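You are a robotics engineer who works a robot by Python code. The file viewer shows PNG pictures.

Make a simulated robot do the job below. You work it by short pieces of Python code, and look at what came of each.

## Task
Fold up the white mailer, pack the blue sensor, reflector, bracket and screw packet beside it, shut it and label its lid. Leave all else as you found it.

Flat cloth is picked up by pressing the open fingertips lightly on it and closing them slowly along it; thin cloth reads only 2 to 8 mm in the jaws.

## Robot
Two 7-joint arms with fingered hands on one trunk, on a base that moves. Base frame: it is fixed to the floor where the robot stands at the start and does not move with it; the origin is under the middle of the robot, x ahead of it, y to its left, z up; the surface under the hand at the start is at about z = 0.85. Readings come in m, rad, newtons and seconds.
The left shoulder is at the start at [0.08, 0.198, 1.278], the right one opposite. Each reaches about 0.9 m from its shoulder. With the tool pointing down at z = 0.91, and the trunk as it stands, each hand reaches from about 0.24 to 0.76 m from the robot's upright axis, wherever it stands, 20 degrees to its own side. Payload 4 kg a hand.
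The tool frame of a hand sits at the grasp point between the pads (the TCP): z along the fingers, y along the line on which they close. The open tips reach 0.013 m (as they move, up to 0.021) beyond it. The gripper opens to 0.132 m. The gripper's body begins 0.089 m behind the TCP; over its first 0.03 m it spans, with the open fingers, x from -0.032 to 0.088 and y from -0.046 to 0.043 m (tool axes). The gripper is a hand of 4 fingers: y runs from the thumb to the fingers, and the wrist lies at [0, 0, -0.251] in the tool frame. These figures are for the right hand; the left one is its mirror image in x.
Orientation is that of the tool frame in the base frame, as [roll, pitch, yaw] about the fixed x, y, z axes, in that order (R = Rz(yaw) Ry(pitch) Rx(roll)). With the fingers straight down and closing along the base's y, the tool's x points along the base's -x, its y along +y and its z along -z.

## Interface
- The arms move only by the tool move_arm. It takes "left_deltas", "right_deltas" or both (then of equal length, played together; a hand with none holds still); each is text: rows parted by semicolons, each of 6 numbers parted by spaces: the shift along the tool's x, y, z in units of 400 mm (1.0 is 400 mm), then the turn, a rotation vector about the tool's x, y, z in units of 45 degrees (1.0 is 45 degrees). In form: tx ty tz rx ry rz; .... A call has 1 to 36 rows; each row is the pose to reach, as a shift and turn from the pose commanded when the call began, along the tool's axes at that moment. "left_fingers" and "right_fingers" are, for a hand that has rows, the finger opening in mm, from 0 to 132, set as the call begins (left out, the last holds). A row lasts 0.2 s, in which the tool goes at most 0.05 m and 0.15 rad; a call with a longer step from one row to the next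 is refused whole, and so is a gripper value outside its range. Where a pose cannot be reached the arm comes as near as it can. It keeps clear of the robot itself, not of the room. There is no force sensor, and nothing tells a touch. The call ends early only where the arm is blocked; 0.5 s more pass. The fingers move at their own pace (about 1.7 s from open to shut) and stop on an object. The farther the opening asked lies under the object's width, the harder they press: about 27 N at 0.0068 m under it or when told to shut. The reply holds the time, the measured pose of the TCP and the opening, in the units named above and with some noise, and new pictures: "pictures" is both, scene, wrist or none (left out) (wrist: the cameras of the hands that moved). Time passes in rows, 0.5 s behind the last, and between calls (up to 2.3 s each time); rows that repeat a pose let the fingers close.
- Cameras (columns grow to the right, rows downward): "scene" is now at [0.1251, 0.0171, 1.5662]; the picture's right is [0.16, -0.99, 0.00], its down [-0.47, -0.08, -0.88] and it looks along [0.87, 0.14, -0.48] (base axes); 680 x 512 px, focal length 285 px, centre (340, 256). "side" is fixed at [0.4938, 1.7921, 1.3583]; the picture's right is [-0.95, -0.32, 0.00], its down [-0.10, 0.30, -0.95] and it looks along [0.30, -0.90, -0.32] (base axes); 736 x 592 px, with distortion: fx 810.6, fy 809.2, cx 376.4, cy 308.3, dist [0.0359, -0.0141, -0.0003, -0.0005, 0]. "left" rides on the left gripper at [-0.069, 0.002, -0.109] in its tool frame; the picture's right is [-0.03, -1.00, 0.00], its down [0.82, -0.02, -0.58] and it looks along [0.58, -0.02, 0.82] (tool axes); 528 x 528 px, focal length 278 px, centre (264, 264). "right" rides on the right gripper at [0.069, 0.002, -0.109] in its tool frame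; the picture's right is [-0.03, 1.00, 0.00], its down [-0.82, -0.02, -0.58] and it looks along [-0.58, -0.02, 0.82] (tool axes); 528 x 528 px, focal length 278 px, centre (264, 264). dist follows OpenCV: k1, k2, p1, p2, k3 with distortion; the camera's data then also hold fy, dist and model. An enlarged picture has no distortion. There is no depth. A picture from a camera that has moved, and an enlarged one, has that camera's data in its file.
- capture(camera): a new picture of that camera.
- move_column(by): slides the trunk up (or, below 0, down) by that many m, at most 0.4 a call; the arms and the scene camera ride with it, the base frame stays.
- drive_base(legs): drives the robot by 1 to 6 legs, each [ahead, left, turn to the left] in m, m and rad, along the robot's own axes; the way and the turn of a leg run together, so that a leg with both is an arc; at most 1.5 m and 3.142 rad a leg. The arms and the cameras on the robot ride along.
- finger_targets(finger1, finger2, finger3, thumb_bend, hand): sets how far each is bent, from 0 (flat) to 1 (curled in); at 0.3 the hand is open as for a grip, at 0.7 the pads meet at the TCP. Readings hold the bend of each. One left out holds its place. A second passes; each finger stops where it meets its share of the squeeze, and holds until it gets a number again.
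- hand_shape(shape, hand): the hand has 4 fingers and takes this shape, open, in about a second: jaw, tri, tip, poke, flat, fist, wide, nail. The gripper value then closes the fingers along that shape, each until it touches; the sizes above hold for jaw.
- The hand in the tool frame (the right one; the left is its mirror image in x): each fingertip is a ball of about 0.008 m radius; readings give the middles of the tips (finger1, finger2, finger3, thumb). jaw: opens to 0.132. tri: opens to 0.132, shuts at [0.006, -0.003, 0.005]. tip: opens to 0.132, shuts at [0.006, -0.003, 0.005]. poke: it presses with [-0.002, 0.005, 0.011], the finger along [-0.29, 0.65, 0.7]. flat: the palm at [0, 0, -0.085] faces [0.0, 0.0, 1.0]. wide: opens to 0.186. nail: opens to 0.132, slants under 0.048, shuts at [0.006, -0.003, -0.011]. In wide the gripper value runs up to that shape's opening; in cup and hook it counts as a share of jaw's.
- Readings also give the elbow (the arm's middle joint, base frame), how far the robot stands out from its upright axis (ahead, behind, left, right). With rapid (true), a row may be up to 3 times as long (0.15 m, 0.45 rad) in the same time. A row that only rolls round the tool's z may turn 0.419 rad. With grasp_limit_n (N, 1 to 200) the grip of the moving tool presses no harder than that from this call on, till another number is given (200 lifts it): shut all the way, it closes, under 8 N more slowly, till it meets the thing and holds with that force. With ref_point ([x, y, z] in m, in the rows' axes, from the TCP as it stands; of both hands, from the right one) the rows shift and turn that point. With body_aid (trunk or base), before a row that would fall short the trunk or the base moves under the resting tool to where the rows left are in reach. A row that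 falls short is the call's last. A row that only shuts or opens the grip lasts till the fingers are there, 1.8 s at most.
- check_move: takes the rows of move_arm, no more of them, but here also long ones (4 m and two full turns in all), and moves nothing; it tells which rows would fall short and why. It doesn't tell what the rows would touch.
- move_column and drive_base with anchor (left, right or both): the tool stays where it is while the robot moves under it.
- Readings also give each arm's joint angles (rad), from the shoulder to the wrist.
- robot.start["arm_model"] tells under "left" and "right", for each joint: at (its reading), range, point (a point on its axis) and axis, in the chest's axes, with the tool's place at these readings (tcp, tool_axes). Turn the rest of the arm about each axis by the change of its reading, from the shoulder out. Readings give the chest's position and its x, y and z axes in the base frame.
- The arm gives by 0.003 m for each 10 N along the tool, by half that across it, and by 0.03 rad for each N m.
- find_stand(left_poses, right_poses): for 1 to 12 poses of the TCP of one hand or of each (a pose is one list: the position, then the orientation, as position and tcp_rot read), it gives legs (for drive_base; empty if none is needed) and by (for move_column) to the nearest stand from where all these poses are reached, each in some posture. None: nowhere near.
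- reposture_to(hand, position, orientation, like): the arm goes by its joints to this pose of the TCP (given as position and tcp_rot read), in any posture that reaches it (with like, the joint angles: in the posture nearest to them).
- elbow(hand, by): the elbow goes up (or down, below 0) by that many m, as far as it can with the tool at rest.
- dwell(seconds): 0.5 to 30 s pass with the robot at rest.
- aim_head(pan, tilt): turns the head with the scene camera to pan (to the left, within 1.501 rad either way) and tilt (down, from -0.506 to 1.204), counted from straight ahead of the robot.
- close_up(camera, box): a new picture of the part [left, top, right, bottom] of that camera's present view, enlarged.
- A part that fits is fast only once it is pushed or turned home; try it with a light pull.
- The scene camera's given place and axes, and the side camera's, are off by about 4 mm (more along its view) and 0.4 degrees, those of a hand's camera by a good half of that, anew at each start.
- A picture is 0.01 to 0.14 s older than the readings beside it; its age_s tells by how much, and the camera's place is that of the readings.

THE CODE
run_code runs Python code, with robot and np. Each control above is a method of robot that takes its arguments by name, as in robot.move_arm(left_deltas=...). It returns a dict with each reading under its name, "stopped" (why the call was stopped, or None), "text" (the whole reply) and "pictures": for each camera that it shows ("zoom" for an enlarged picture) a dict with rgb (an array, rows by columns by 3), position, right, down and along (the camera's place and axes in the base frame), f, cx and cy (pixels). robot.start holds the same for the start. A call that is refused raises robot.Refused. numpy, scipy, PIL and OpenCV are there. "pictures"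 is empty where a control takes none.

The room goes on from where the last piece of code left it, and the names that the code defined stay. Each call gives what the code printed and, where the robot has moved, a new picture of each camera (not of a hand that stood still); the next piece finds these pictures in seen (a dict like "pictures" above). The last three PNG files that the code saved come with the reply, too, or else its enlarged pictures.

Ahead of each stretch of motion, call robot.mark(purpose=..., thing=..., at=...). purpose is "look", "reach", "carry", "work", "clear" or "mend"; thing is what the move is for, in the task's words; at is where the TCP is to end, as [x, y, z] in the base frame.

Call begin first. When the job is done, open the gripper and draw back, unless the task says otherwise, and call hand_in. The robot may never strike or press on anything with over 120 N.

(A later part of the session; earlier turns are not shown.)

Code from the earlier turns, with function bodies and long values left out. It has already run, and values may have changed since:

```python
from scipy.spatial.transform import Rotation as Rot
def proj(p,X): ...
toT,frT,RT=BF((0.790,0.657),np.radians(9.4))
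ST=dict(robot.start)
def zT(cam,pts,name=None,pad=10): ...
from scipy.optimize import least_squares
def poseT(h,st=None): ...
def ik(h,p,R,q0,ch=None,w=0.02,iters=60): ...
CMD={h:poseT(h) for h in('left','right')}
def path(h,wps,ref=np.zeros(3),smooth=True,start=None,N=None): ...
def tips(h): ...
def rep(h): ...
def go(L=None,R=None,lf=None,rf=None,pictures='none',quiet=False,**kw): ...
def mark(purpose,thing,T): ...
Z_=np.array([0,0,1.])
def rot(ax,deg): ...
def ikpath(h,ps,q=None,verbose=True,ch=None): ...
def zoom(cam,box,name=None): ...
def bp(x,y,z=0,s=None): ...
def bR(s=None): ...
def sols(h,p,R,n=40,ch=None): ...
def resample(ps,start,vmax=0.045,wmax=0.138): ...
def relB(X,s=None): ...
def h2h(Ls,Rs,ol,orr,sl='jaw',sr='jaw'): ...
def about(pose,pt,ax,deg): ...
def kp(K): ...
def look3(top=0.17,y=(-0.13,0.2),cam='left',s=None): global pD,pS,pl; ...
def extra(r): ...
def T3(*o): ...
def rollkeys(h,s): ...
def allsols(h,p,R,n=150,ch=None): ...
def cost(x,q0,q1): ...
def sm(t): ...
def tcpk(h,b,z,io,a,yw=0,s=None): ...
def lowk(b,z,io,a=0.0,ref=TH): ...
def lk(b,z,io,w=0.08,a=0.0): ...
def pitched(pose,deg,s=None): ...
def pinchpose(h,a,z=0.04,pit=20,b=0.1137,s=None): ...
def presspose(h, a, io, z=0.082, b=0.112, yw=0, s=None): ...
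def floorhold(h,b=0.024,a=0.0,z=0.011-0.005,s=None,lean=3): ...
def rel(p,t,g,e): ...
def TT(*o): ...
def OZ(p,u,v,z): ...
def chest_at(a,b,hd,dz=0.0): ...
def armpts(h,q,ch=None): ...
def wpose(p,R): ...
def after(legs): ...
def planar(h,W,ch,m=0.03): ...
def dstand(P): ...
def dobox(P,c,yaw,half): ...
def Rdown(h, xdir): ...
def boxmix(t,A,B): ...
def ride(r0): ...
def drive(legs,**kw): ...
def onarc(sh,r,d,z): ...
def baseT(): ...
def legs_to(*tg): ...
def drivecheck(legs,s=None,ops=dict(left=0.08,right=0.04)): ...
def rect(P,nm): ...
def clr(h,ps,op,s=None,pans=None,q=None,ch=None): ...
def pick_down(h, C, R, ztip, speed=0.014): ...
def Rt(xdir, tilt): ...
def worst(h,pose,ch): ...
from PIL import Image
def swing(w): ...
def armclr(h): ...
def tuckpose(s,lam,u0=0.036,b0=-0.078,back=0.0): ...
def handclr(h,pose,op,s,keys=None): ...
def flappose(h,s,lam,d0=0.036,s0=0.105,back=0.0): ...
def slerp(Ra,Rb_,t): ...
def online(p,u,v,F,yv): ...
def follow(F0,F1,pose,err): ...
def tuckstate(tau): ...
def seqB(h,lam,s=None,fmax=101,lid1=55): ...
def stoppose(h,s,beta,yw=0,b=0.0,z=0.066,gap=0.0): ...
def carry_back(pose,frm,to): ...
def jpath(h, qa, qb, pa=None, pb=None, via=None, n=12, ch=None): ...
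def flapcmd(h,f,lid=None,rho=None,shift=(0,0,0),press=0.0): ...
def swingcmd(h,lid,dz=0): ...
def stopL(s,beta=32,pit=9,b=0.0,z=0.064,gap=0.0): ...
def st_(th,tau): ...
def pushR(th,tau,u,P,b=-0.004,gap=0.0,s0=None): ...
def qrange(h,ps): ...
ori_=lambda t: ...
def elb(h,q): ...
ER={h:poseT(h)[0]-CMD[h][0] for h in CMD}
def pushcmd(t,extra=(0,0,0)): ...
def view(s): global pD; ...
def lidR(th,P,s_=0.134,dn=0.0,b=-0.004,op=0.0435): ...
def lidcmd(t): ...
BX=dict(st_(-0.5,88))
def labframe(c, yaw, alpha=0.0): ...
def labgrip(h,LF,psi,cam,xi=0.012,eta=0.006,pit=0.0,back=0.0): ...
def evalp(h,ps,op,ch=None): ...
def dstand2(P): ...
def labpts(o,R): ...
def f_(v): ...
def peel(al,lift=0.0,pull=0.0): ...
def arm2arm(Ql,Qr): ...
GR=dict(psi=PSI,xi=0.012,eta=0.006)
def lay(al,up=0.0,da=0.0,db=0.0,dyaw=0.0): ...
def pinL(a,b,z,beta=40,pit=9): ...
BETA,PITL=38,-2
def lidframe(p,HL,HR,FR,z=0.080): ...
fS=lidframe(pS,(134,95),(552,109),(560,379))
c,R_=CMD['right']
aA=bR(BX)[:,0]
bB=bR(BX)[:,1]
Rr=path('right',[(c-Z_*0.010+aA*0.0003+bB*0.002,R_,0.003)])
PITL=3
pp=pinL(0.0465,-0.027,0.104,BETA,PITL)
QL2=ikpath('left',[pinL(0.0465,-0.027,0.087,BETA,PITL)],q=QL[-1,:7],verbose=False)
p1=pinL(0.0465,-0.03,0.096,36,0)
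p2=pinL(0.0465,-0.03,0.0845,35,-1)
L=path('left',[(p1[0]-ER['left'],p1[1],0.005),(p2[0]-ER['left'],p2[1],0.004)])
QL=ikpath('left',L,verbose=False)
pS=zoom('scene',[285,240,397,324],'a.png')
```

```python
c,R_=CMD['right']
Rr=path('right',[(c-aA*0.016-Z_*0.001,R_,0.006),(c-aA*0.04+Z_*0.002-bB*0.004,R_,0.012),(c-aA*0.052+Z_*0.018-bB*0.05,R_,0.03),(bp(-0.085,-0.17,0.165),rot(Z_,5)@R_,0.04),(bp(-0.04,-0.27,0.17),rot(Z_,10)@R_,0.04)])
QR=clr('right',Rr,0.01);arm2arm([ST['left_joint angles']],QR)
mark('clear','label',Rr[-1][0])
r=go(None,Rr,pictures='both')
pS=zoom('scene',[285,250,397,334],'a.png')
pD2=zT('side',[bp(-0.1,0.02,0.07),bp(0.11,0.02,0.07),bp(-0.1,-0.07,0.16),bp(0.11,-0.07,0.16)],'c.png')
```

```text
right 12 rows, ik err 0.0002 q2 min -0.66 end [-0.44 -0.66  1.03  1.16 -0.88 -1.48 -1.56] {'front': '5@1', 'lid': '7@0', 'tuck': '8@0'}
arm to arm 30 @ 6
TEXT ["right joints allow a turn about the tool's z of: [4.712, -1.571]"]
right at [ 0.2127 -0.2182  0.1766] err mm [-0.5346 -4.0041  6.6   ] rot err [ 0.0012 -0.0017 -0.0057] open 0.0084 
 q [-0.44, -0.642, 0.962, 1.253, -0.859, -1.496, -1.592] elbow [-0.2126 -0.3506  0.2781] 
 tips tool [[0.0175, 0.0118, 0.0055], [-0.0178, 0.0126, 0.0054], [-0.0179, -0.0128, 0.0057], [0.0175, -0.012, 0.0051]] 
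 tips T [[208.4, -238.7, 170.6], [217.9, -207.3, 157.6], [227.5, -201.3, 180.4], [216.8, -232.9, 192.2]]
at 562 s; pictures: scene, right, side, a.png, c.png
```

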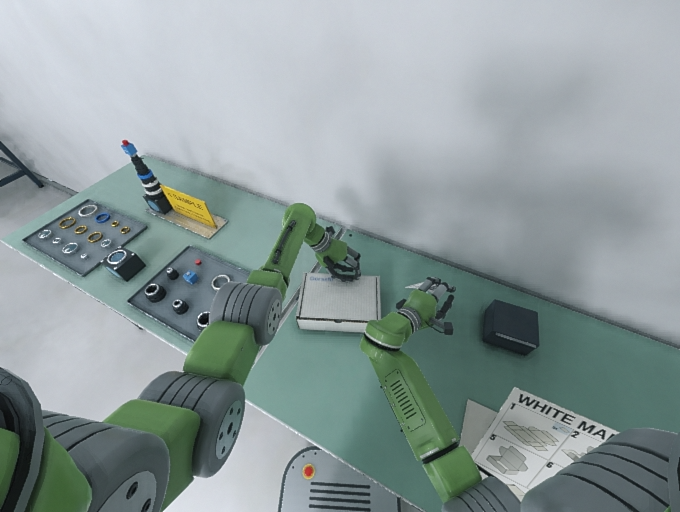

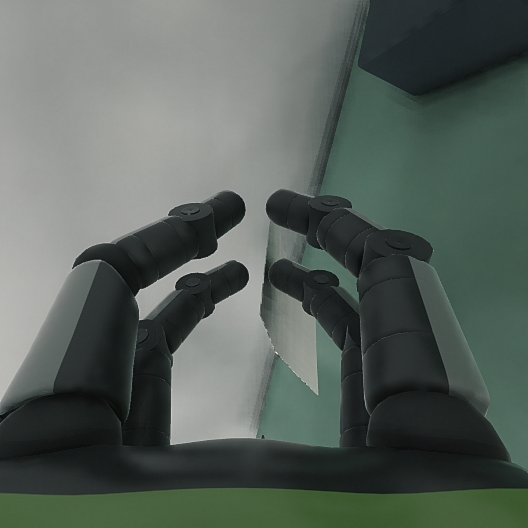

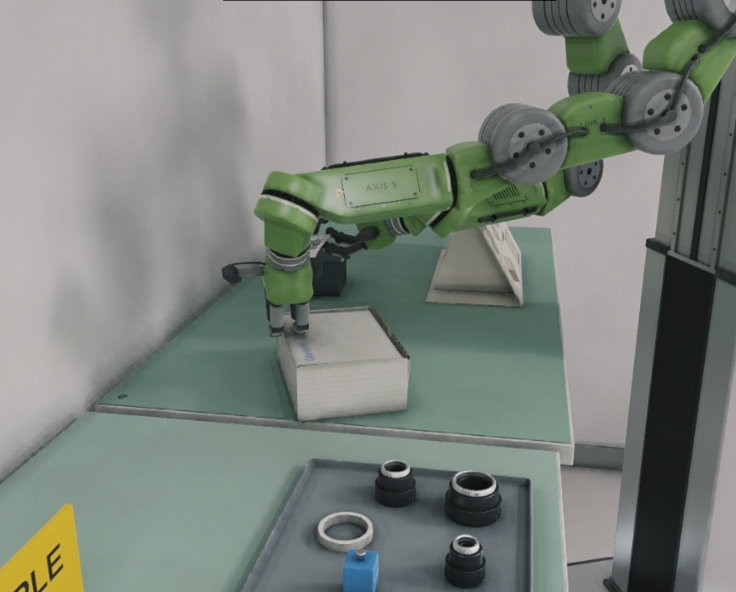

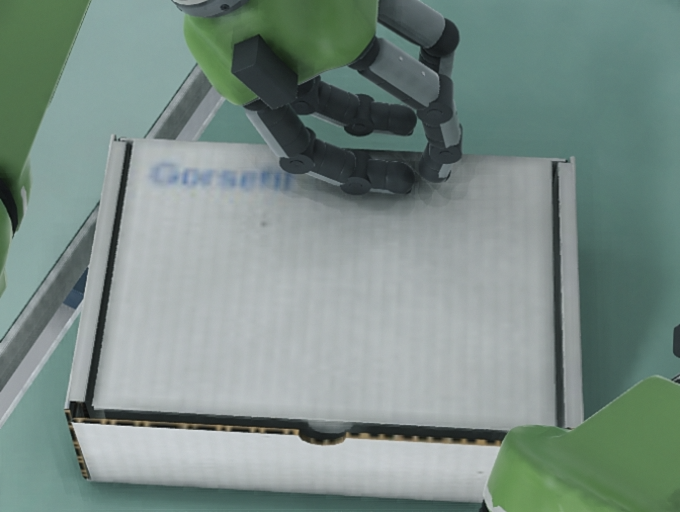

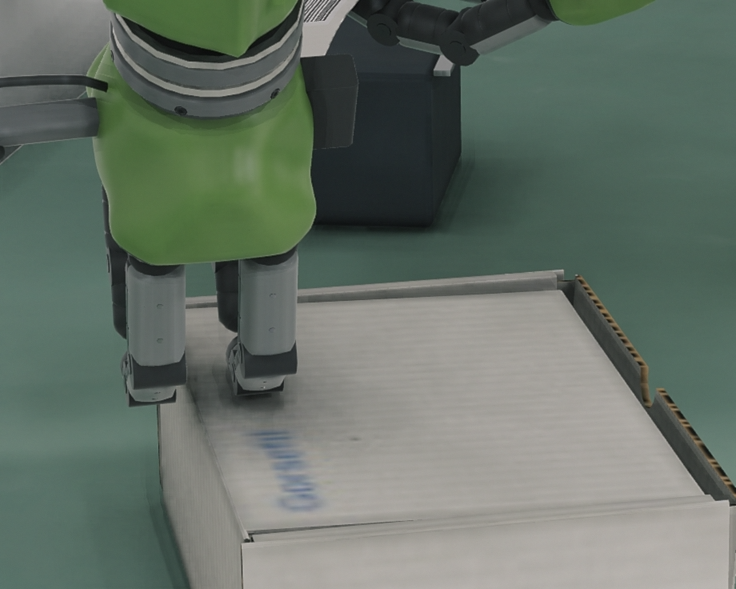

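```python
pS=zoom('scene',[385,255,475,323],'a.png')
pz=zoom('right',[180,170,420,410],'b.png')
pl=robot.capture(camera='left')['pictures']['left'];Image.fromarray(pl['rgb']).save('c.png')
rep('left')
```

```text
left at [0.2174 0.0415 0.0979] err mm [-3.7501 -0.9242  5.5969] rot err [-0.0039  0.0022 -0.0048] open 0.004 
 q [-0.12, 0.499, 0.644, 0.307, 1.138, -1.707, 2.126] elbow [-0.1226  0.0905  0.3789] 
 tips tool [[-0.0185, 0.0102, 0.0046], [0.0174, 0.01, 0.0056], [0.018, -0.0092, 0.0057], [-0.0186, -0.0102, 0.0057]] 
 tips T [[232.1, 53.8, 87.9], [199.2, 39.2, 87.9], [205.0, 24.5, 98.9], [239.1, 37.9, 98.7]]
at 562 s; pictures: a.png, b.png, c.png
```

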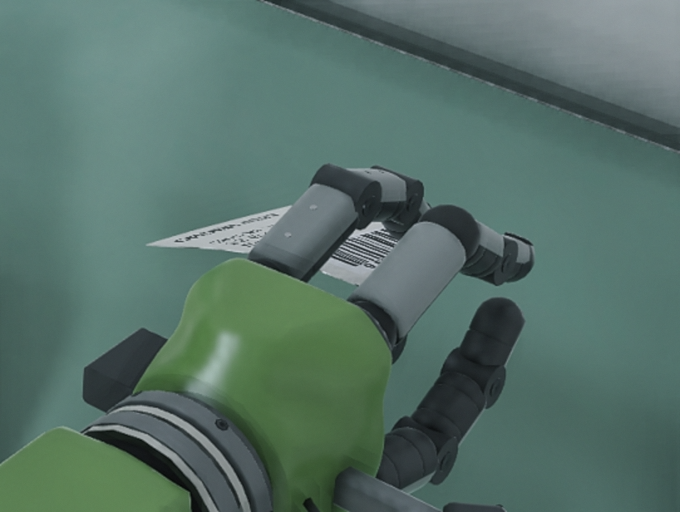

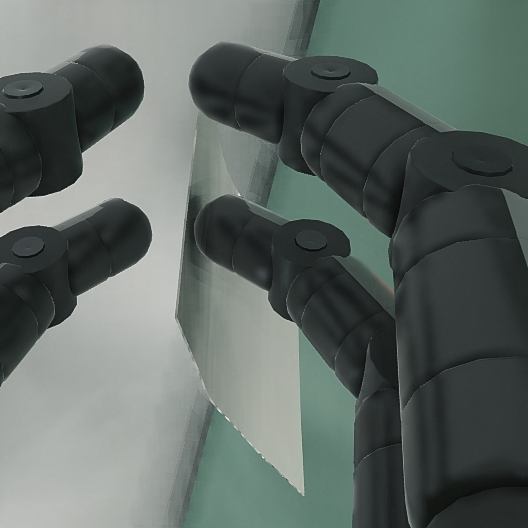

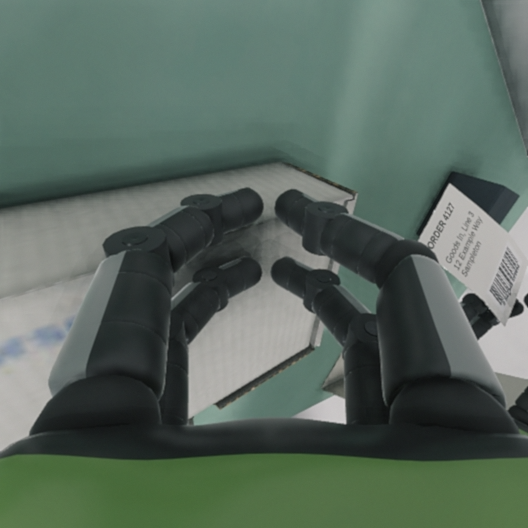

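```python
pzl=zoom('left',[378,170,528,350],'c.png')
pD=zT('side',[[0.17,-0.2,0.08],[0.33,-0.15,0.08],[0.17,-0.2,0.22],[0.33,-0.15,0.22]],'b.png')
pzr=zoom('right',[180,170,420,410])
```

```text
at 562 s; pictures: c.png, b.png
```

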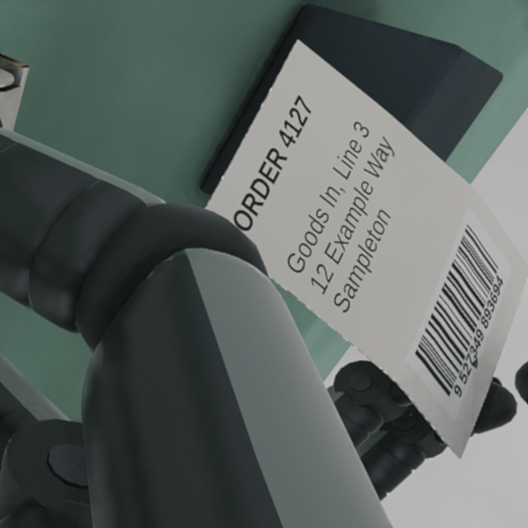

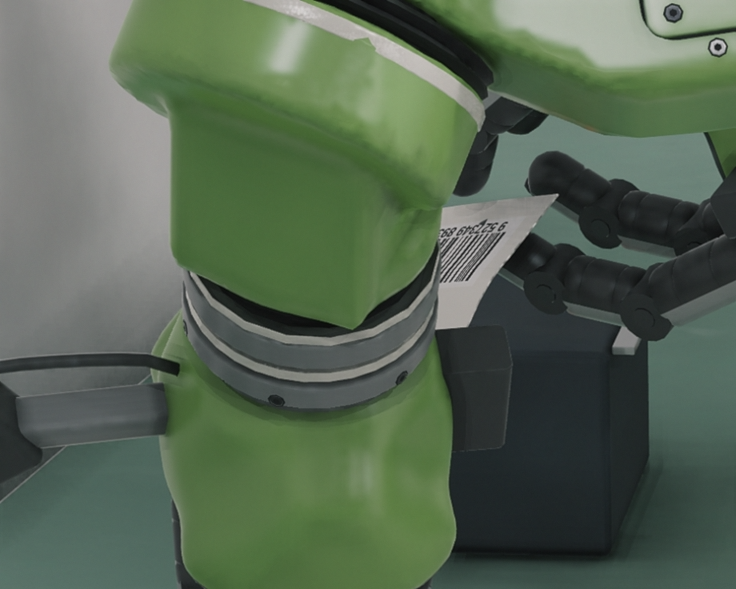

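```python
def labchain(v):
    o=np.array(v[:3])/1000;R=Rot.from_euler('ZYX',v[3:6],degrees=True).as_matrix();out={};
    for i,(nm,ang) in enumerate((('N',v[6]),('A',v[7]),('B',0),('F',0))):
        out[nm+'L']=o+R[:,1]*0.038;out[nm+'R']=o-R[:,1]*0.038;o=o+R[:,0]*0.038;R=rot(R[:,1],ang)@R
    return out
def labfit(v0,obs):
    def f(v):
        Pq=labchain(v);return np.concatenate([(proj(p,frT(Pq[k]))-np.array([u,w]))/p['f']*np.linalg.norm(frT(Pq[k])-p['position'])*1000*wt for p,k,u,w,wt in obs]+[[0.05*(v[6]-15),0.05*(v[7]-5)]])
    s=least_squares(f,v0);print(s.x.round(1),np.linalg.norm(s.fun[:-2].reshape(-1,2),axis=1).round(1));return s.x
obs=[(pzl,'FR',297,39,1),(pzl,'FL',205,208,1),(pzl,'NL',460,458,1),(pzl,'AR',470,183,0.5),(pzr,'FL',304,495,1),(pzr,'NL',176,318,1),(pzr,'NR',198,115,1),(pzr,'AL',208,397,0.5),(pS,'FL',146,245,0.4),(pD,'NL',557,194,0.4)]
vL=labfit([215,-215,170,60,35,0,15,5],obs);Pq=labchain(vL);print({k:v.round(3).tolist() for k,v in Pq.items()})
Rl=Rot.from_euler('ZYX',vL[3:6],degrees=True).as_matrix();p,Rh=poseT('right');print('ball in label',((tips('right')[1]-vL[:3]/1000)@Rl).round(4),'label axes in tool\n',(Rh.T@Rl).round(3))
print('hand z heading',np.degrees(np.arctan2(Rh[1,2],Rh[0,2])).round(1),'psi',np.degrees(np.arctan2(*(Rl.T@Rh[:,2])[[1,0]])).round(1))
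```

```text
[ 227.7 -211.   166.9   61.3   36.3   18.    -8.5   40. ] [2.1 3.5 1.8 1.2 1.1 4.5 6.3 2.5 2.5 3. ]
{'NL': [0.199, -0.188, 0.176], 'NR': [0.256, -0.234, 0.157], 'AL': [0.214, -0.161, 0.154], 'AR': [0.271, -0.208, 0.135], 'BL': [0.232, -0.132, 0.136], 'BR': [0.288, -0.179, 0.117], 'FL': [0.233, -0.116, 0.102], 'FR': [0.29, -0.163, 0.083]}
ball in label [ 0.0043  0.0073 -0.0111] label axes in tool
 [[-0.947 -0.256 -0.193]
 [ 0.224 -0.095 -0.97 ]
 [ 0.23  -0.962  0.147]]
hand z heading -23.2 psi -76.5
at 562 s; pictures: none, as the robot has not moved
```

```python
def labfit2(v0,obs,ball=None,offs=()):
    def f(v):
        Pq=labchain(v);R=Rot.from_euler('ZYX',v[3:6],degrees=True).as_matrix();res=[]
        for p,k,u,w,wt in obs:
            d=np.zeros(3)
            for j,po in enumerate(offs):
                if p is po:d=np.array(v[8+3*j:11+3*j])/1000
            X=frT(Pq[k]+d);res.append((proj(p,X)-np.array([u,w]))/p['f']*np.linalg.norm(X-p['position'])*1000*wt)
        ex=[0.15*(v[6]-17),0.3*(v[7]-5)]+list(0.3*np.array(v[8:]))
        if ball is not None:ex+=list((((ball-np.array(v[:3])/1000)@R)*1000-[9,7,-7.5])*[0.4,0.3,1])
        return np.r_[np.concatenate(res),ex]
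    s=least_squares(f,list(v0)+[0]*(3*len(offs)));print(s.x.round(1),np.linalg.norm(s.fun[:2*len(obs)].reshape(-1,2),axis=1).round(1));return s.x[:8]
obs=[(pzl,'FR',297,39,1),(pzl,'FL',205,208,1),(pzl,'NL',460,458,1),(pzl,'AR',470,183,0.3),(pzr,'FL',304,495,1),(pzr,'NL',176,318,1),(pzr,'NR',198,115,0.3),(pzr,'AL',208,397,0.3),(pS,'FL',146,245,0.4),(pD,'NL',557,194,0.4)]
vL=labfit2([225,-211,167,60,30,15,17,5],obs,tips('right')[1],(pzl,));Pq=labchain(vL);print({k:v.round(3).tolist() for k,v in Pq.items()})
Rl=Rot.from_euler('ZYX',vL[3:6],degrees=True).as_matrix();print('ball in label',((tips('right')[1]-vL[:3]/1000)@Rl).round(4),'label axes in tool\n',(Rh.T@Rl).round(3),'psi',np.degrees(np.arctan2(*(Rl.T@Rh[:,2])[[1,0]])).round(1))
def drawlab(p,v,name):
    import cv2
    im=np.ascontiguousarray(p['rgb']).copy();Pq=labchain(v)
    for a,b in[('NL','NR'),('AL','AR'),('BL','BR'),('FL','FR'),('NL','AL'),('AL','BL'),('BL','FL'),('NR','AR'),('AR','BR'),('BR','FR')]:
        cv2.line(im,tuple(int(x) for x in proj(p,frT(Pq[a]))),tuple(int(x) for x in proj(p,frT(Pq[b]))),(255,0,0),1)
    Image.fromarray(im).save(name)
drawlab(pzl,vL,'a.png');drawlab(pzr,vL,'b.png');drawlab(pS,vL,'c.png')
```

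```text
[ 222.5 -216.9  168.1   58.9   32.4   18.6   12.8    4.6    1.9   -2.5   -2.2] [0.9 1.3 0.5 1.  0.4 1.9 3.9 0.5 2.5 1.4]
{'NL': [0.195, -0.193, 0.178], 'NR': [0.25, -0.241, 0.158], 'AL': [0.212, -0.165, 0.158], 'AR': [0.267, -0.214, 0.137], 'BL': [0.223, -0.141, 0.131], 'BR': [0.278, -0.189, 0.111], 'FL': [0.233, -0.118, 0.103], 'FR': [0.288, -0.166, 0.082]}
ball in label [ 0.0105  0.0067 -0.0082] label axes in tool
 [[-0.956 -0.272 -0.113]
 [ 0.152 -0.125 -0.98 ]
 [ 0.253 -0.954  0.161]] psi -75.2
at 562 s; pictures: a.png, b.png, c.png
```

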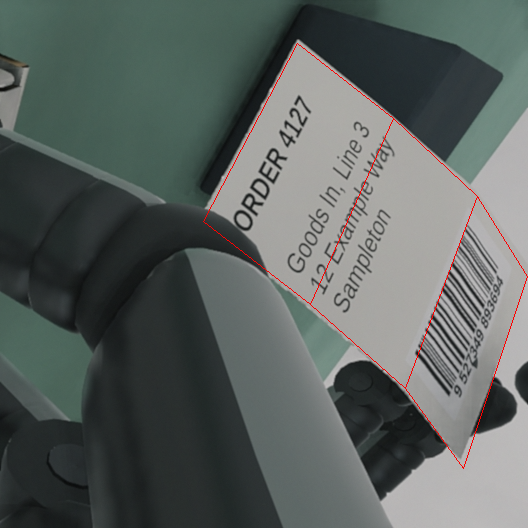

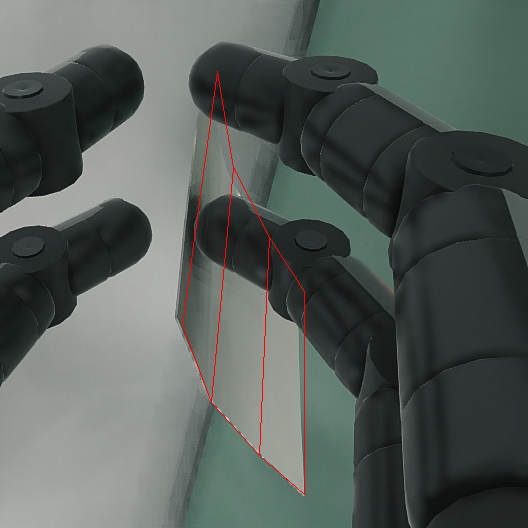

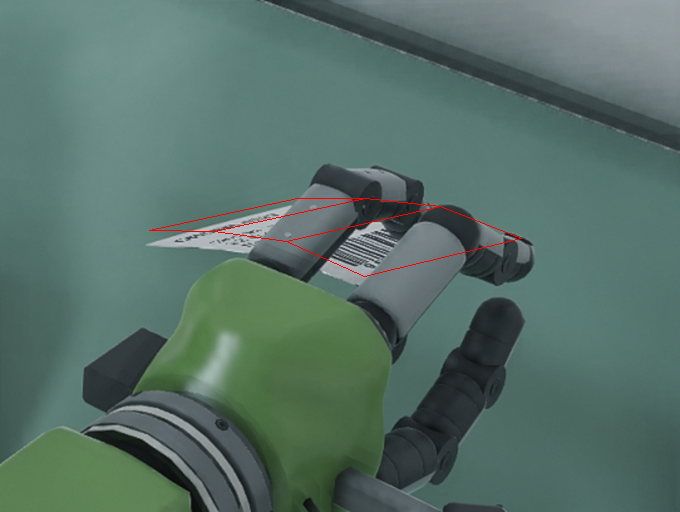

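```python
p1=zoom('left',[478,262,528,312],'a.png');p2=zoom('right',[245,245,305,305],'b.png')
p3=zT('side',[tips('right')[1]+[0.03,0,0.025],tips('right')[1]-[0.04,0,0.025]],'c.png',pad=2)
print(ST.keys());print({k:v for k,v in ST.items() if 'right' in k and k not in('right_joint angles',)})
```

```text
dict_keys(['stopped', 'text', 'clock', 'left_position', 'left_tcp_rot', 'left_opening', 'left_shape', 'left_bend', 'left_fingertips', 'left_joint angles', 'left_elbow', 'right_position', 'right_tcp_rot', 'right_opening', 'right_shape', 'right_bend', 'right_fingertips', 'right_joint angles', 'right_elbow', 'trunk travel left (down, up)', 'robot x, y, heading', 'stands out', 'chest position', 'chest axes', 'head pan, tilt', 'pictures', 'arm_model', "left joints allow a turn about the tool's z of", "right joints allow a turn about the tool's z of", 'stopped in row 2 (left hand)', 'stopped in row 16 (right hand)', 'stopped in row 10 (right hand)'])
{'right_position': [1.0355, 0.4765, 1.0266], 'right_tcp_rot': [-1.855, -0.356, -1.71], 'right_opening': 0.0084, 'right_shape': 'wide', 'right_bend': [0.67, 0.67, 0.67, 0.68], 'right_fingertips': [[0.0175, 0.0118, 0.0055], [-0.0178, 0.0126, 0.0054], [-0.0179, -0.0128, 0.0057], [0.0175, -0.012, 0.0051]], 'right_elbow': [0.6375, 0.2764, 1.1281], "right joints allow a turn about the tool's z of": [4.712, -1.571], 'stopped in row 16 (right hand)': "the arm was blocked (arm near the robot's body); the commanded pose is now the measured one", 'stopped in row 10 (right hand)': "the arm was blocked (arm near the robot's body); the commanded pose is now the measured one"}
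at 562 s; pictures: a.png, b.png, c.png
```

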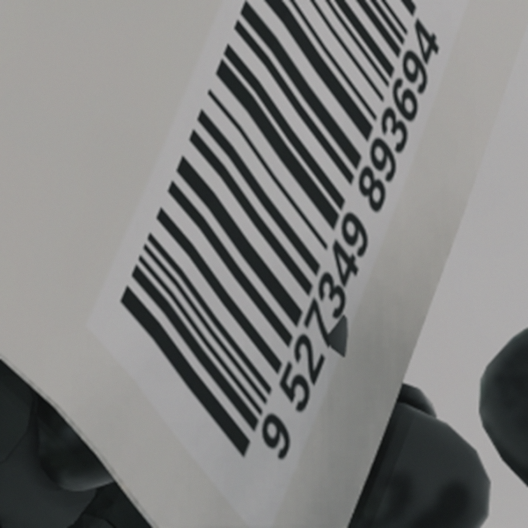

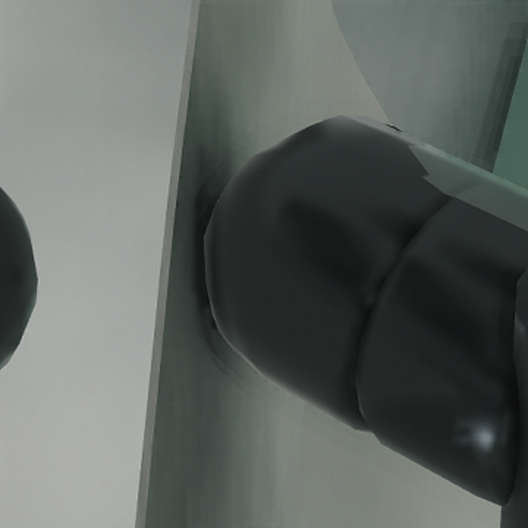

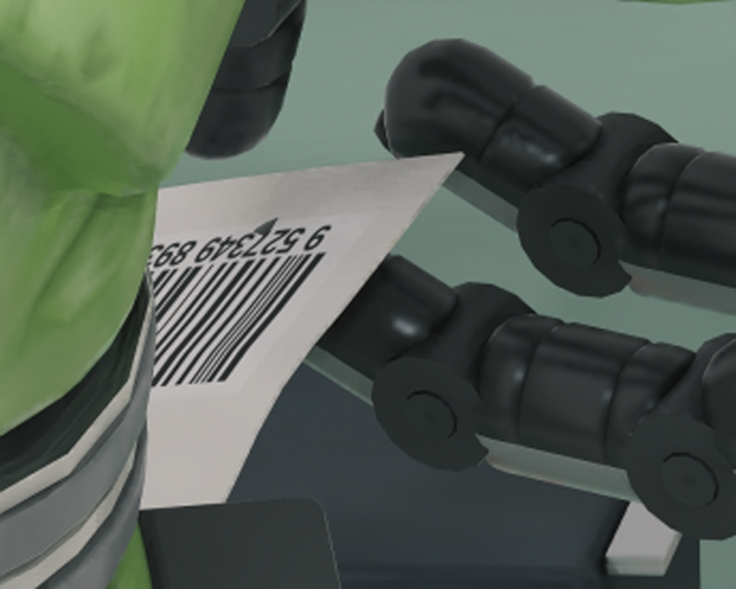

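```python
import inspect
print(GR, BX)
pS=robot.capture(camera='scene')['pictures']['scene']
pR=robot.capture(camera='right')['pictures']['right']
pL=robot.capture(camera='left')['pictures']['left']
from PIL import Image
Image.fromarray(pS['rgb']).save('/tmp/a1.png');Image.fromarray(pR['rgb']).save('/tmp/a2.png');Image.fromarray(pL['rgb']).save('/tmp/a3.png')
```

```text
{'psi': -53, 'xi': 0.012, 'eta': 0.006} {'a': 0.14458056030694966, 'b': 0.04999687953577332, 'yaw': 23.0, 'front': 85.7, 'back': 88.05497873581358, 'lid': 92.44502126418642, 'tuck': 88, 'eFL': 90, 'eFR': 90, 'eBL': 90, 'eBR': 90, 'fL': 88, 'fR': 88, 'oL': 88, 'oR': 89, 'gL': 93, 'gR': 92, 'iL': 90, 'iR': 90, 'roll': 0, 'pitch': 0, 'z': 0.0015}
at 562 s; pictures: a1.png, a2.png, a3.png
```

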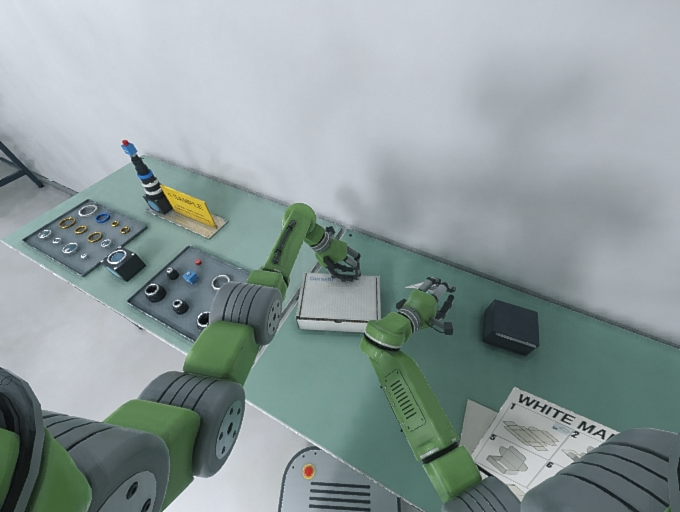

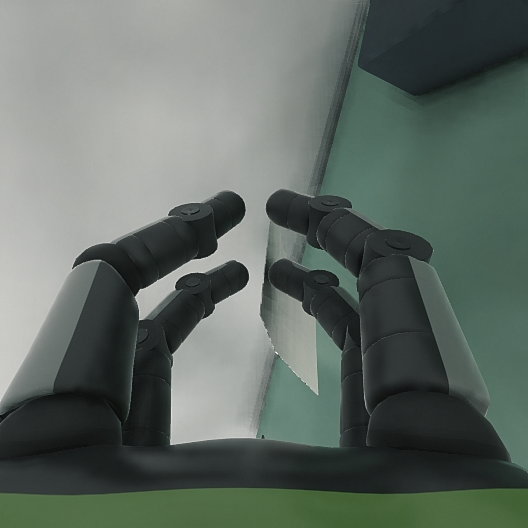

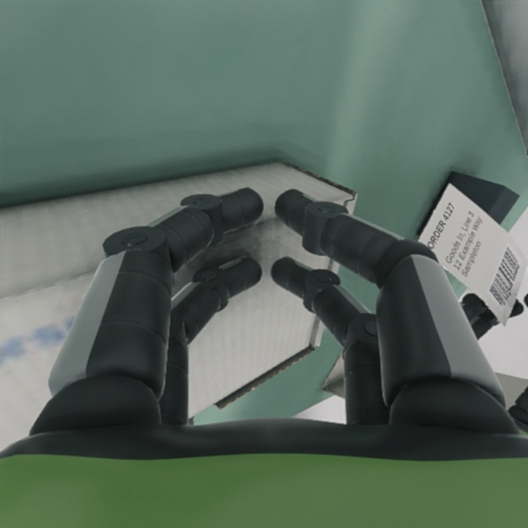

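```python
z1=zoom('right',[220,200,380,410],'/tmp/z1.png')
z2=zoom('left',[400,160,528,350],'/tmp/z2.png')
z3=zT('side',[np.array([0.2225,-0.217,0.168]),np.array([0.233,-0.118,0.103]),np.array([0.288,-0.166,0.082]),np.array([0.2,-0.27,0.2])],'/tmp/z3.png',pad=20)
```

```text
at 562 s; pictures: z1.png, z2.png, z3.png
```

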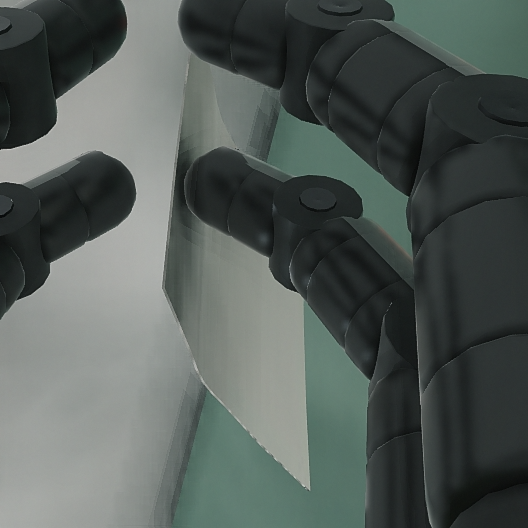

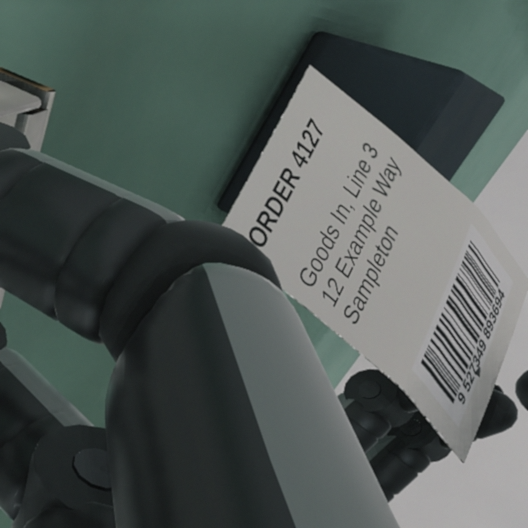

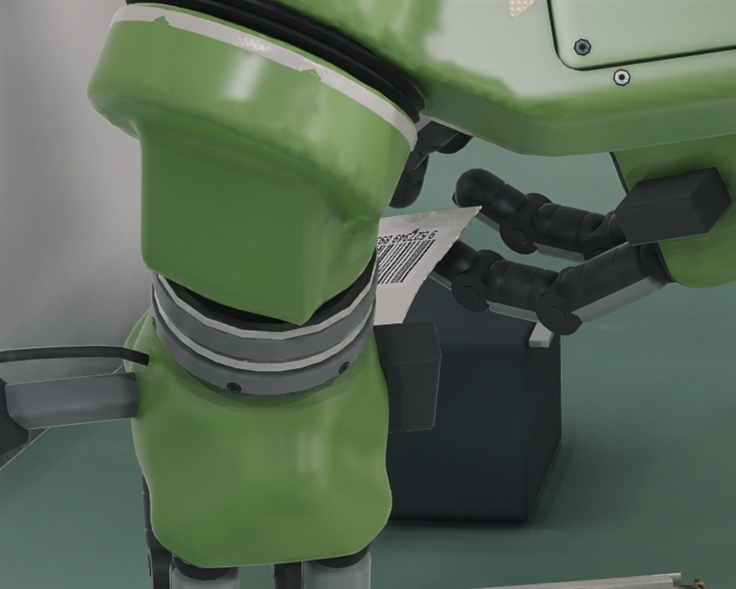

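```python
z1=zoom('right',[255,235,325,305],'/tmp/z1.png')
z2=zoom('left',[480,260,528,320],'/tmp/z2.png')
z3=zT('side',[np.array([0.2225,-0.217,0.168])],'/tmp/z3.png',pad=25)
print(tips('right').round(4));print(tips('left').round(4))
print(poseT('right'));print(ST['right_fingertips'])
print({k:v for k,v in ST.items() if 'bend' in k or 'finger' in k})
```

```text
[[ 0.2084 -0.2387  0.1706]
 [ 0.2179 -0.2073  0.1576]
 [ 0.2275 -0.2013  0.1804]
 [ 0.2168 -0.2329  0.1922]]
[[0.2321 0.0538 0.0879]
 [0.1992 0.0392 0.0879]
 [0.205  0.0245 0.0989]
 [0.2391 0.0379 0.0987]]
(array([ 0.2127, -0.2182,  0.1766]), array([[-0.2799, -0.3675,  0.8869],
       [-0.8945, -0.2355, -0.3799],
       [ 0.3485, -0.8997, -0.2628]]))
[[0.0175, 0.0118, 0.0055], [-0.0178, 0.0126, 0.0054], [-0.0179, -0.0128, 0.0057], [0.0175, -0.012, 0.0051]]
{'left_bend': [0.69, 0.69, 0.69, 0.68], 'left_fingertips': [[-0.0185, 0.0102, 0.0046], [0.0174, 0.01, 0.0056], [0.018, -0.0092, 0.0057], [-0.0186, -0.0102, 0.0057]], 'right_bend': [0.67, 0.67, 0.67, 0.68], 'right_fingertips': [[0.0175, 0.0118, 0.0055], [-0.0178, 0.0126, 0.0054], [-0.0179, -0.0128, 0.0057], [0.0175, -0.012, 0.0051]]}
at 562 s; pictures: z1.png, z2.png, z3.png
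```

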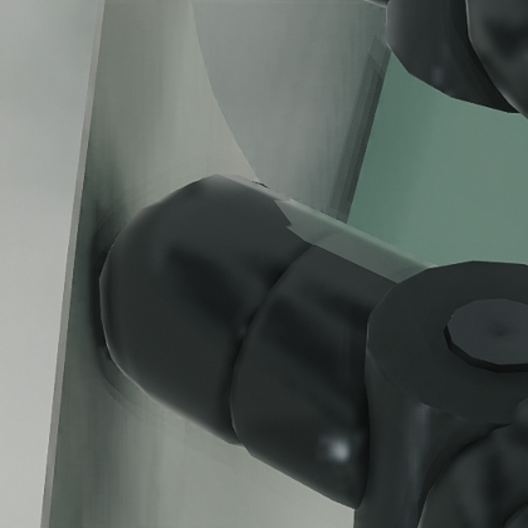

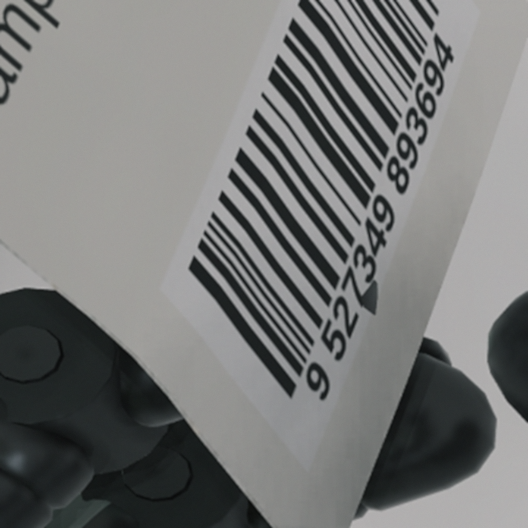

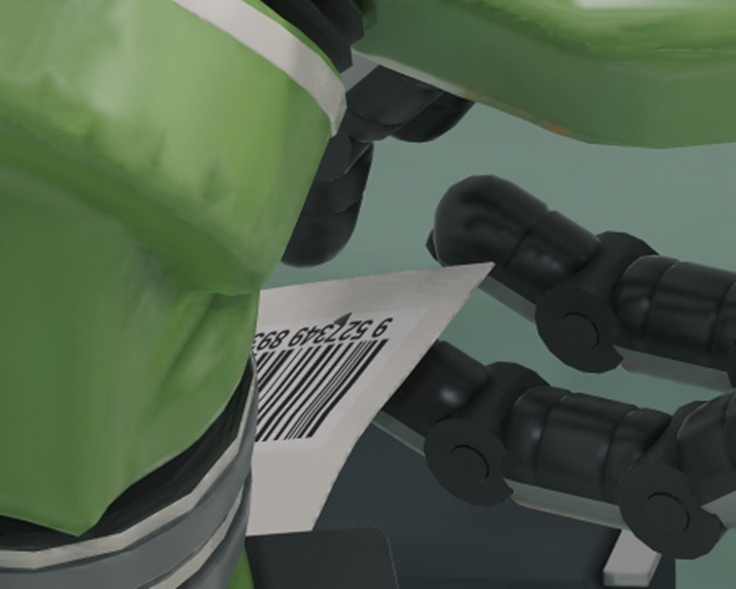

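```python
import cv2
def ovl(z,name,extra=()):
    im=z['rgb'].copy()
    for i,t in enumerate(tips('right')):
        X=frT(t);u=proj(z,X);r=0.008*z['f']/((X-z['position'])@z['along'])
        cv2.circle(im,tuple(np.round(u).astype(int)),int(r),(255,0,0),1);cv2.putText(im,str(i+1),tuple(np.round(u).astype(int)),0,0.6,(255,255,0),1)
        print(i+1,u.round(1),round(r,1))
    Image.fromarray(im).save(name)
ovl(z3,'/tmp/z3.png');ovl(z2,'/tmp/z2.png');ovl(z1,'/tmp/z1.png')
```

```text
1 [457.3 221.2] 51.9
2 [352.5 348.9] 52.7
3 [277.8 208.5] 53.1
4 [393.1  90. ] 52.2
1 [401.1 418.2] 71.7
2 [278.2 295.4] 76.2
3 [599.8 350.9] 83.5
4 [689.6 483.1] 77.7
1 [ 266. -193.] 137.3
2 [262.9 290.3] 117.7
3 [-109.9  296.1] 117.2
4 [-142.2 -180.7] 137.2
at 562 s; pictures: z3.png, z2.png, z1.png
```

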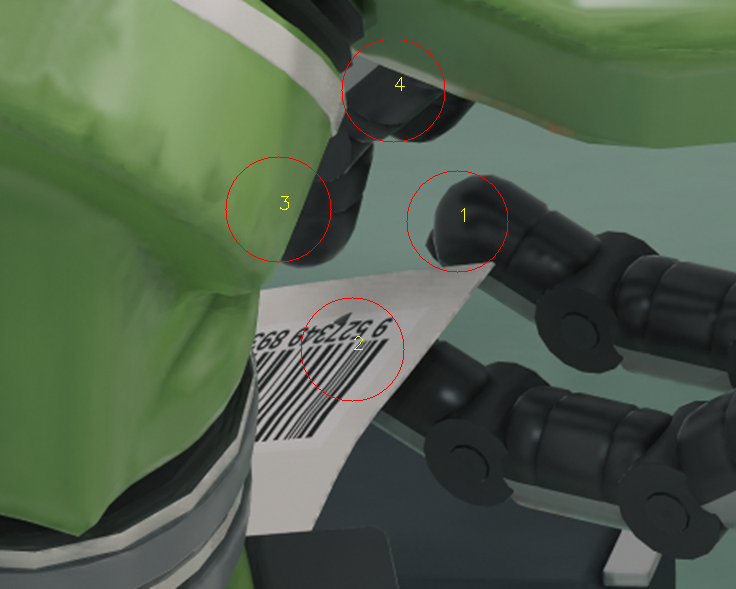

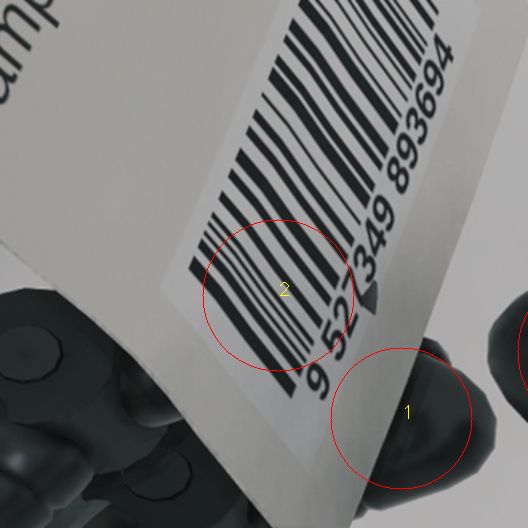

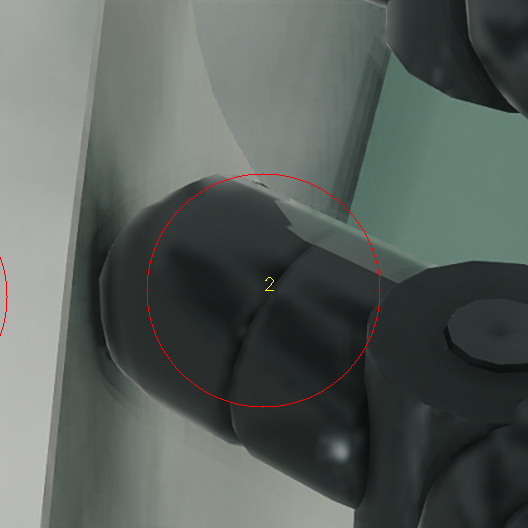

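```python
print([ (j['range']) for j in robot.start['arm_model']['right']['joints']] if 'joints' in robot.start['arm_model']['right'] else robot.start['arm_model']['right'])
zS=zoom('scene',[285,250,397,334],'/tmp/z1.png')
zS2=zoom('scene',[385,255,469,339])
drawlab(zS2,vL,'/tmp/z2.png')
zR=zoom('right',[220,200,380,410]);drawlab(zR,vL,'/tmp/z3.png')
```

```text
{'at': [-0.25552, 0.93707, -0.10664, 1.23447, 1.83644, 2.87159, 0.52081], 'range': [[-1.8675, 1.8675], [-1.15192, 2.16421], [-0.45379, 1.65806], [0.03491, 2.56563], [-2.86234, 2.86234], [-2.86234, 2.86234], [-3.00197, 3.00197]], 'point': [[0.0764, -0.2001, 0.1], [0.0767, -0.1999, 0.0], [0.2079, -0.1655, -0.0991], [0.3516, -0.1279, -0.1853], [0.4512, -0.1019, -0.1704], [0.6277, -0.0559, -0.0715], [0.628, -0.0557, -0.1415]], 'axis': [[0.0026, 0.0018, -1.0], [0.2527, -0.9675, -0.0011], [0.2527, -0.9675, -0.0011], [0.2527, -0.9675, -0.0011], [0.8506, 0.2216, 0.4769], [0.7533, 0.4323, -0.4956], [0.0044, 0.0028, -1.0]], 'slides': [False, False, False, False, False, False, False], 'tcp': [0.6288, -0.0552, -0.3228], 'tool_axes': [[-1.0, 0.0, -0.0044], [0.0, 1.0, 0.0028], [0.0044, 0.0028, -1.0]]}
at 562 s; pictures: z1.png, z2.png, z3.png
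```

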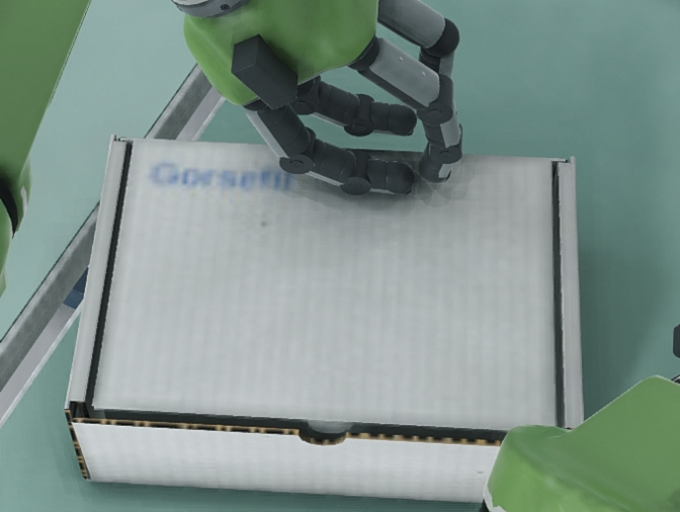

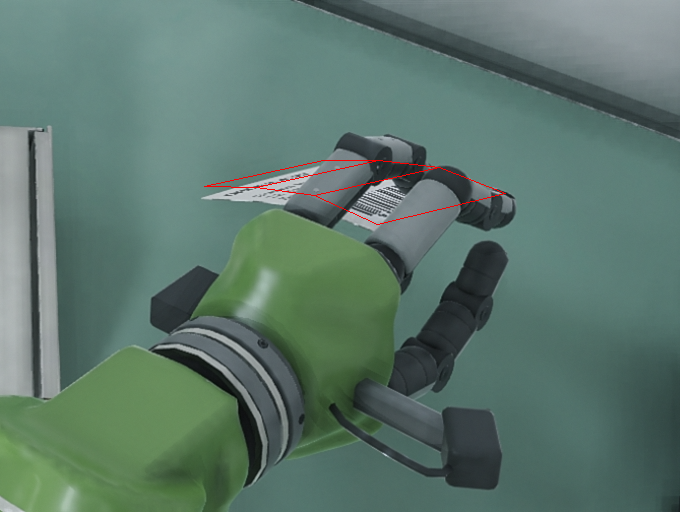

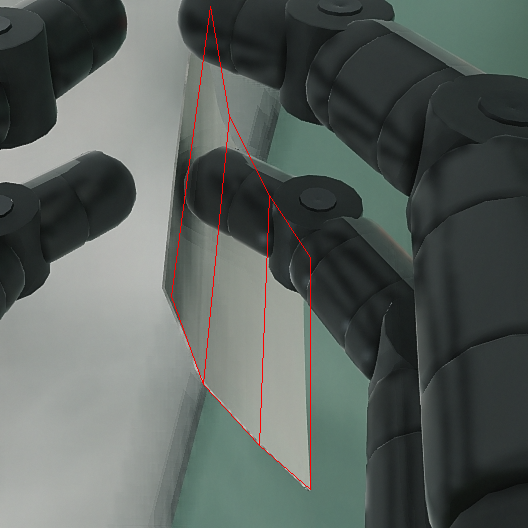

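```python
fS=lidframe(zS,(131,139),(553,159),(556,430))
print('FL',fS(OZ(zS,93,407,0.080)), 'front wall corner', fS(OZ(zS,72,422,0.079)))
print('BX',BX['a'],BX['b'],BX['yaw'], 'lid centre by BX',bp(0.0047,0,0).round(4))
pH,RH=poseT('right');Pq=labchain(vL);RN=Rot.from_euler('ZYX',vL[3:6],degrees=True).as_matrix()
print('near seg in tool',(RH.T@RN).round(3),'ball in label',((tips('right')[1]-np.array(vL[:3])/1000)@RN).round(4))
print(ST['left_joint angles'],ST['right_joint angles'])
# hand pose for label whose chord is tilted al, near segment al-9
def layH(s,al,up=0,da=0,db=0,dyaw=0,roll=0):
    c=bp(0.0047+da,-0.027+db,0.0806+up,s);R=rot(Z_,s['yaw']+dyaw);far=c+R[:,0]*0.057
    Rn=rot(R[:,1],al)@R
    # near seg at al, middle al+13, far al+17
    o=far.copy()
    for d in (17.4,12.8,0): o=o-(rot(R[:,1],al+d)@R)[:,0]*0.038
    Rn=rot(Rn[:,0],roll)@Rn
    Rh=Rn@RN.T@RH;return o+Rn@RN.T@(pH-np.array(vL[:3])/1000),Rh
for (da,db,yw) in [(0,0,23),(0,0,35),(0,0,45),(0,-0.05,35),(0,-0.05,40),(0,-0.08,35),(0,-0.08,40),(0,-0.1,30),(0,-0.15,23),(0,-0.2,23)]:
    s=dict(BX,a=0.134+da,b=0.046+db,yaw=yw);row=[]
    for al in (15,25,35,45):
        p,R=layH(s,al);q,e=ik('right',p,R,ST['right_joint angles']);row.append('%d:%.0f q%s'%(al,e*1000,q[[0,1,4,5,6]].round(1)))
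    print(da,db,yw,row)
```

```text
lid width 0.2177 depth 0.1507 yaw 22.65 centre [0.1327 0.0462 0.08  ]
FL [-0.0771  0.1067  0.08  ] front wall corner [-0.0847  0.1155  0.079 ]
BX 0.14458056030694966 0.04999687953577332 23.0 lid centre by BX [0.1489 0.0518 0.    ]
near seg in tool [[-0.956 -0.272 -0.113]
 [ 0.152 -0.125 -0.98 ]
 [ 0.253 -0.954  0.161]] ball in label [ 0.0105  0.0067 -0.0082]
[-0.12, 0.499, 0.644, 0.307, 1.138, -1.707, 2.126] [-0.44, -0.642, 0.962, 1.253, -0.859, -1.496, -1.592]
0 0 23 ['15:65 q[-0.9  1.  -0.  -2.7  0.2]', '25:49 q[-0.9  1.1 -0.1 -2.7 -0. ]', '35:40 q[-0.9  1.1 -0.1 -2.6 -0.3]', '45:36 q[-0.9  1.1 -0.1 -2.6 -0.5]']
0 0 35 ['15:33 q[-1.   0.9 -0.3 -2.5  0. ]', '25:19 q[-0.9  1.  -0.4 -2.5 -0.2]', '35:7 q[-0.9  0.9 -0.4 -2.4 -0.5]', '45:4 q[-0.9  1.  -0.4 -2.4 -0.8]']
0 0 45 ['15:3 q[-1.   0.8 -0.6 -2.3 -0.2]', '25:0 q[-1.   0.5 -0.6 -2.3 -0.5]', '35:0 q[-0.9  0.4 -0.6 -2.3 -0.8]', '45:0 q[-0.9  0.5 -0.6 -2.2 -1.1]']
0 -0.05 35 ['15:0 q[-0.9  0.8 -0.3 -2.6  0. ]', '25:0 q[-0.9  0.5 -0.4 -2.5 -0.4]', '35:0 q[-0.9  0.4 -0.4 -2.5 -0.7]', '45:0 q[-0.9  0.4 -0.5 -2.4 -0.9]']
0 -0.05 40 ['15:0 q[-0.9  0.4 -0.5 -2.5 -0.2]', '25:0 q[-0.9  0.3 -0.6 -2.4 -0.6]', '35:0 q[-0.9  0.2 -0.6 -2.4 -0.8]', '45:0 q[-0.9  0.3 -0.6 -2.3 -1.1]']
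0 -0.08 35 ['15:0 q[-0.9  0.4 -0.4 -2.6 -0.2]', '25:0 q[-0.9  0.2 -0.5 -2.5 -0.5]', '35:0 q[-0.9  0.2 -0.5 -2.5 -0.8]', '45:0 q[-0.9  0.2 -0.5 -2.4 -1. ]']
0 -0.08 40 ['15:0 q[-0.9  0.2 -0.6 -2.5 -0.3]', '25:0 q[-0.9  0.1 -0.6 -2.4 -0.6]', '35:0 q[-0.9  0.1 -0.6 -2.3 -0.9]', '45:0 q[-0.9  0.1 -0.6 -2.3 -1.1]']
0 -0.1 30 ['15:0 q[-0.9  0.4 -0.2 -2.7 -0. ]', '25:0 q[-0.9  0.3 -0.3 -2.7 -0.4]', '35:0 q[-0.9  0.2 -0.4 -2.6 -0.7]', '45:0 q[-0.8  0.2 -0.4 -2.5 -0.9]']
0 -0.15 23 ['15:0 q[-0.8  0.2 -0.  -2.8  0.2]', '25:0 q[-0.8  0.1 -0.1 -2.8 -0.2]', '35:0 q[-0.8  0.1 -0.2 -2.8 -0.5]', '45:0 q[-0.8  0.1 -0.3 -2.7 -0.8]']
0 -0.2 23 ['15:0 q[-0.8 -0.  -0.2 -2.8 -0. ]', '25:0 q[-0.8 -0.1 -0.3 -2.8 -0.4]', '35:0 q[-0.7 -0.1 -0.3 -2.7 -0.7]', '45:0 q[-0.7 -0.1 -0.4 -2.6 -1. ]']
at 562 s; pictures: none, as the robot has not moved
```

```python
print({k:v for k,v in ST.items() if 'stand' in k or 'base' in k or 'chest' in k or 'column' in k or 'elbow' in k})
s=dict(BX,a=0.1335,b=0.0465,yaw=22.7)
for al in (25,35,45):
    p,R=layH(s,al);print(al,p.round(3),R[:,2].round(2),sols('right',p,R,60))
```

```text
{'left_elbow': [0.6543, 0.7263, 1.2289], 'right_elbow': [0.6375, 0.2764, 1.1281], 'stands out': [0.716, 0.275, 0.275, 0.316], 'chest position': [0.472, 0.412, 1.4105], 'chest axes': [[0.8429, 0.5381, -0.0012], [-0.5381, 0.8429, 0.0001], [0.0011, 0.0005, 1.0]]}
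25 [0.105 0.014 0.151] [ 0.64 -0.77  0.04] []
35 [0.117 0.02  0.167] [ 0.64 -0.76 -0.01] []
45 [0.132 0.026 0.181] [ 0.64 -0.77 -0.06] []
at 562 s; pictures: none, as the robot has not moved
```

```python
BX.update(a=0.1335,b=0.0465,yaw=22.7)
def layP(s,h,thn,psi,xi=0.009,eta=0.008,flat=True,da=0,db=0,dyaw=0,thf=None):
    # pinch h above the lid, near segment at thn; far segment flat (or at thf)
    R=rot(Z_,s['yaw']+dyaw);far=bp(0.0047+da,-0.027+db,0.0806,s)+R[:,0]*0.057
    tf=0 if thf is None else thf
    tm=np.degrees(np.arcsin((h-(0.038-xi)*np.sin(np.radians(thn))-0.038*np.sin(np.radians(tf)))/0.038))
    o=far.copy()
    for d in (tf,tm,thn): o=o-(rot(R[:,1],d)@R)[:,0]*0.038
    return labgrip('right',(o,rot(R[:,1],thn)@R),psi,'right',xi=xi,eta=eta)
def pinD(s,a,b,z,beta=0,pit=6,yw=0):
    # midpoint of the front fingertip pair (beta=0) or the lower front tip
    p,R=stoppose('left',s,beta,yw=yw);R=rot(bR(s)[:,1],-pit)@R
    return bp(a,b,z,s)-R@[0.018,0.010 if beta>5 else 0,0.005],R
for (da,db,yw,psi) in [(0,-0.05,45,-75),(0,-0.10,45,-75),(0,-0.10,35,-75),(0,-0.15,40,-75),(0,0,22.7,-45),(0,0,22.7,-35)]:
    s=dict(BX,a=BX['a']+da,b=BX['b']+db,yaw=yw);print('==',da,db,yw,psi)
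    pr=layP(s,0.042,45,psi)
    Qr=clr('right',path('right',[(pr[0],pr[1],0.2)]),0.008,s=s,pans=['lid','front']) if False else ikpath('right',resample(path('right',[(pr[0],pr[1],0.2)]),12),verbose=False)
    print(' right',pr[0].round(3),Qr[-1].round(2),'wrist',(pr[0]-0.251*pr[1][:,2]).round(3))
    for beta,pit in ((0,6),(0,15),(20,6),(35,3)):
        pl=pinD(s,0.036,-0.02,0.088,beta,pit);Ql=ikpath('left',resample(path('left',[(pl[0],pl[1],0.2)]),12),verbose=False)
        print('  beta',beta,pit,Ql[-1].round(2),end=' ');arm2arm(Ql[-1:],Qr[-1:]);h2h([pl],[pr],0.004,0.008)
```

```text
== 0 -0.05 45 -75
Traceback (most recent call last):
  File "code355", line 18, in <module>
    Qr=clr('right',path('right',[(pr[0],pr[1],0.2)]),0.008,s=s,pans=['lid','front']) if False else ikpath('right',resample(path('right',[(pr[0],pr[1],0.2)]),12),verbose=False)
                                                                                                                  ~~~~~~~~^^^^^^^^^^^^^^^^^^^^^^^^^^^^^^^^^^^^^^
  File "code42", line 2, in resample
    T=np.array([start[0]]+[p for p,R in ps]);Rs=Rot.from_matrix([start[1]]+[R for p,R in ps])
                ~~~~~^^^
TypeError: 'int' object is not subscriptable
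at 562 s; pictures: none, as the robot has not moved
```

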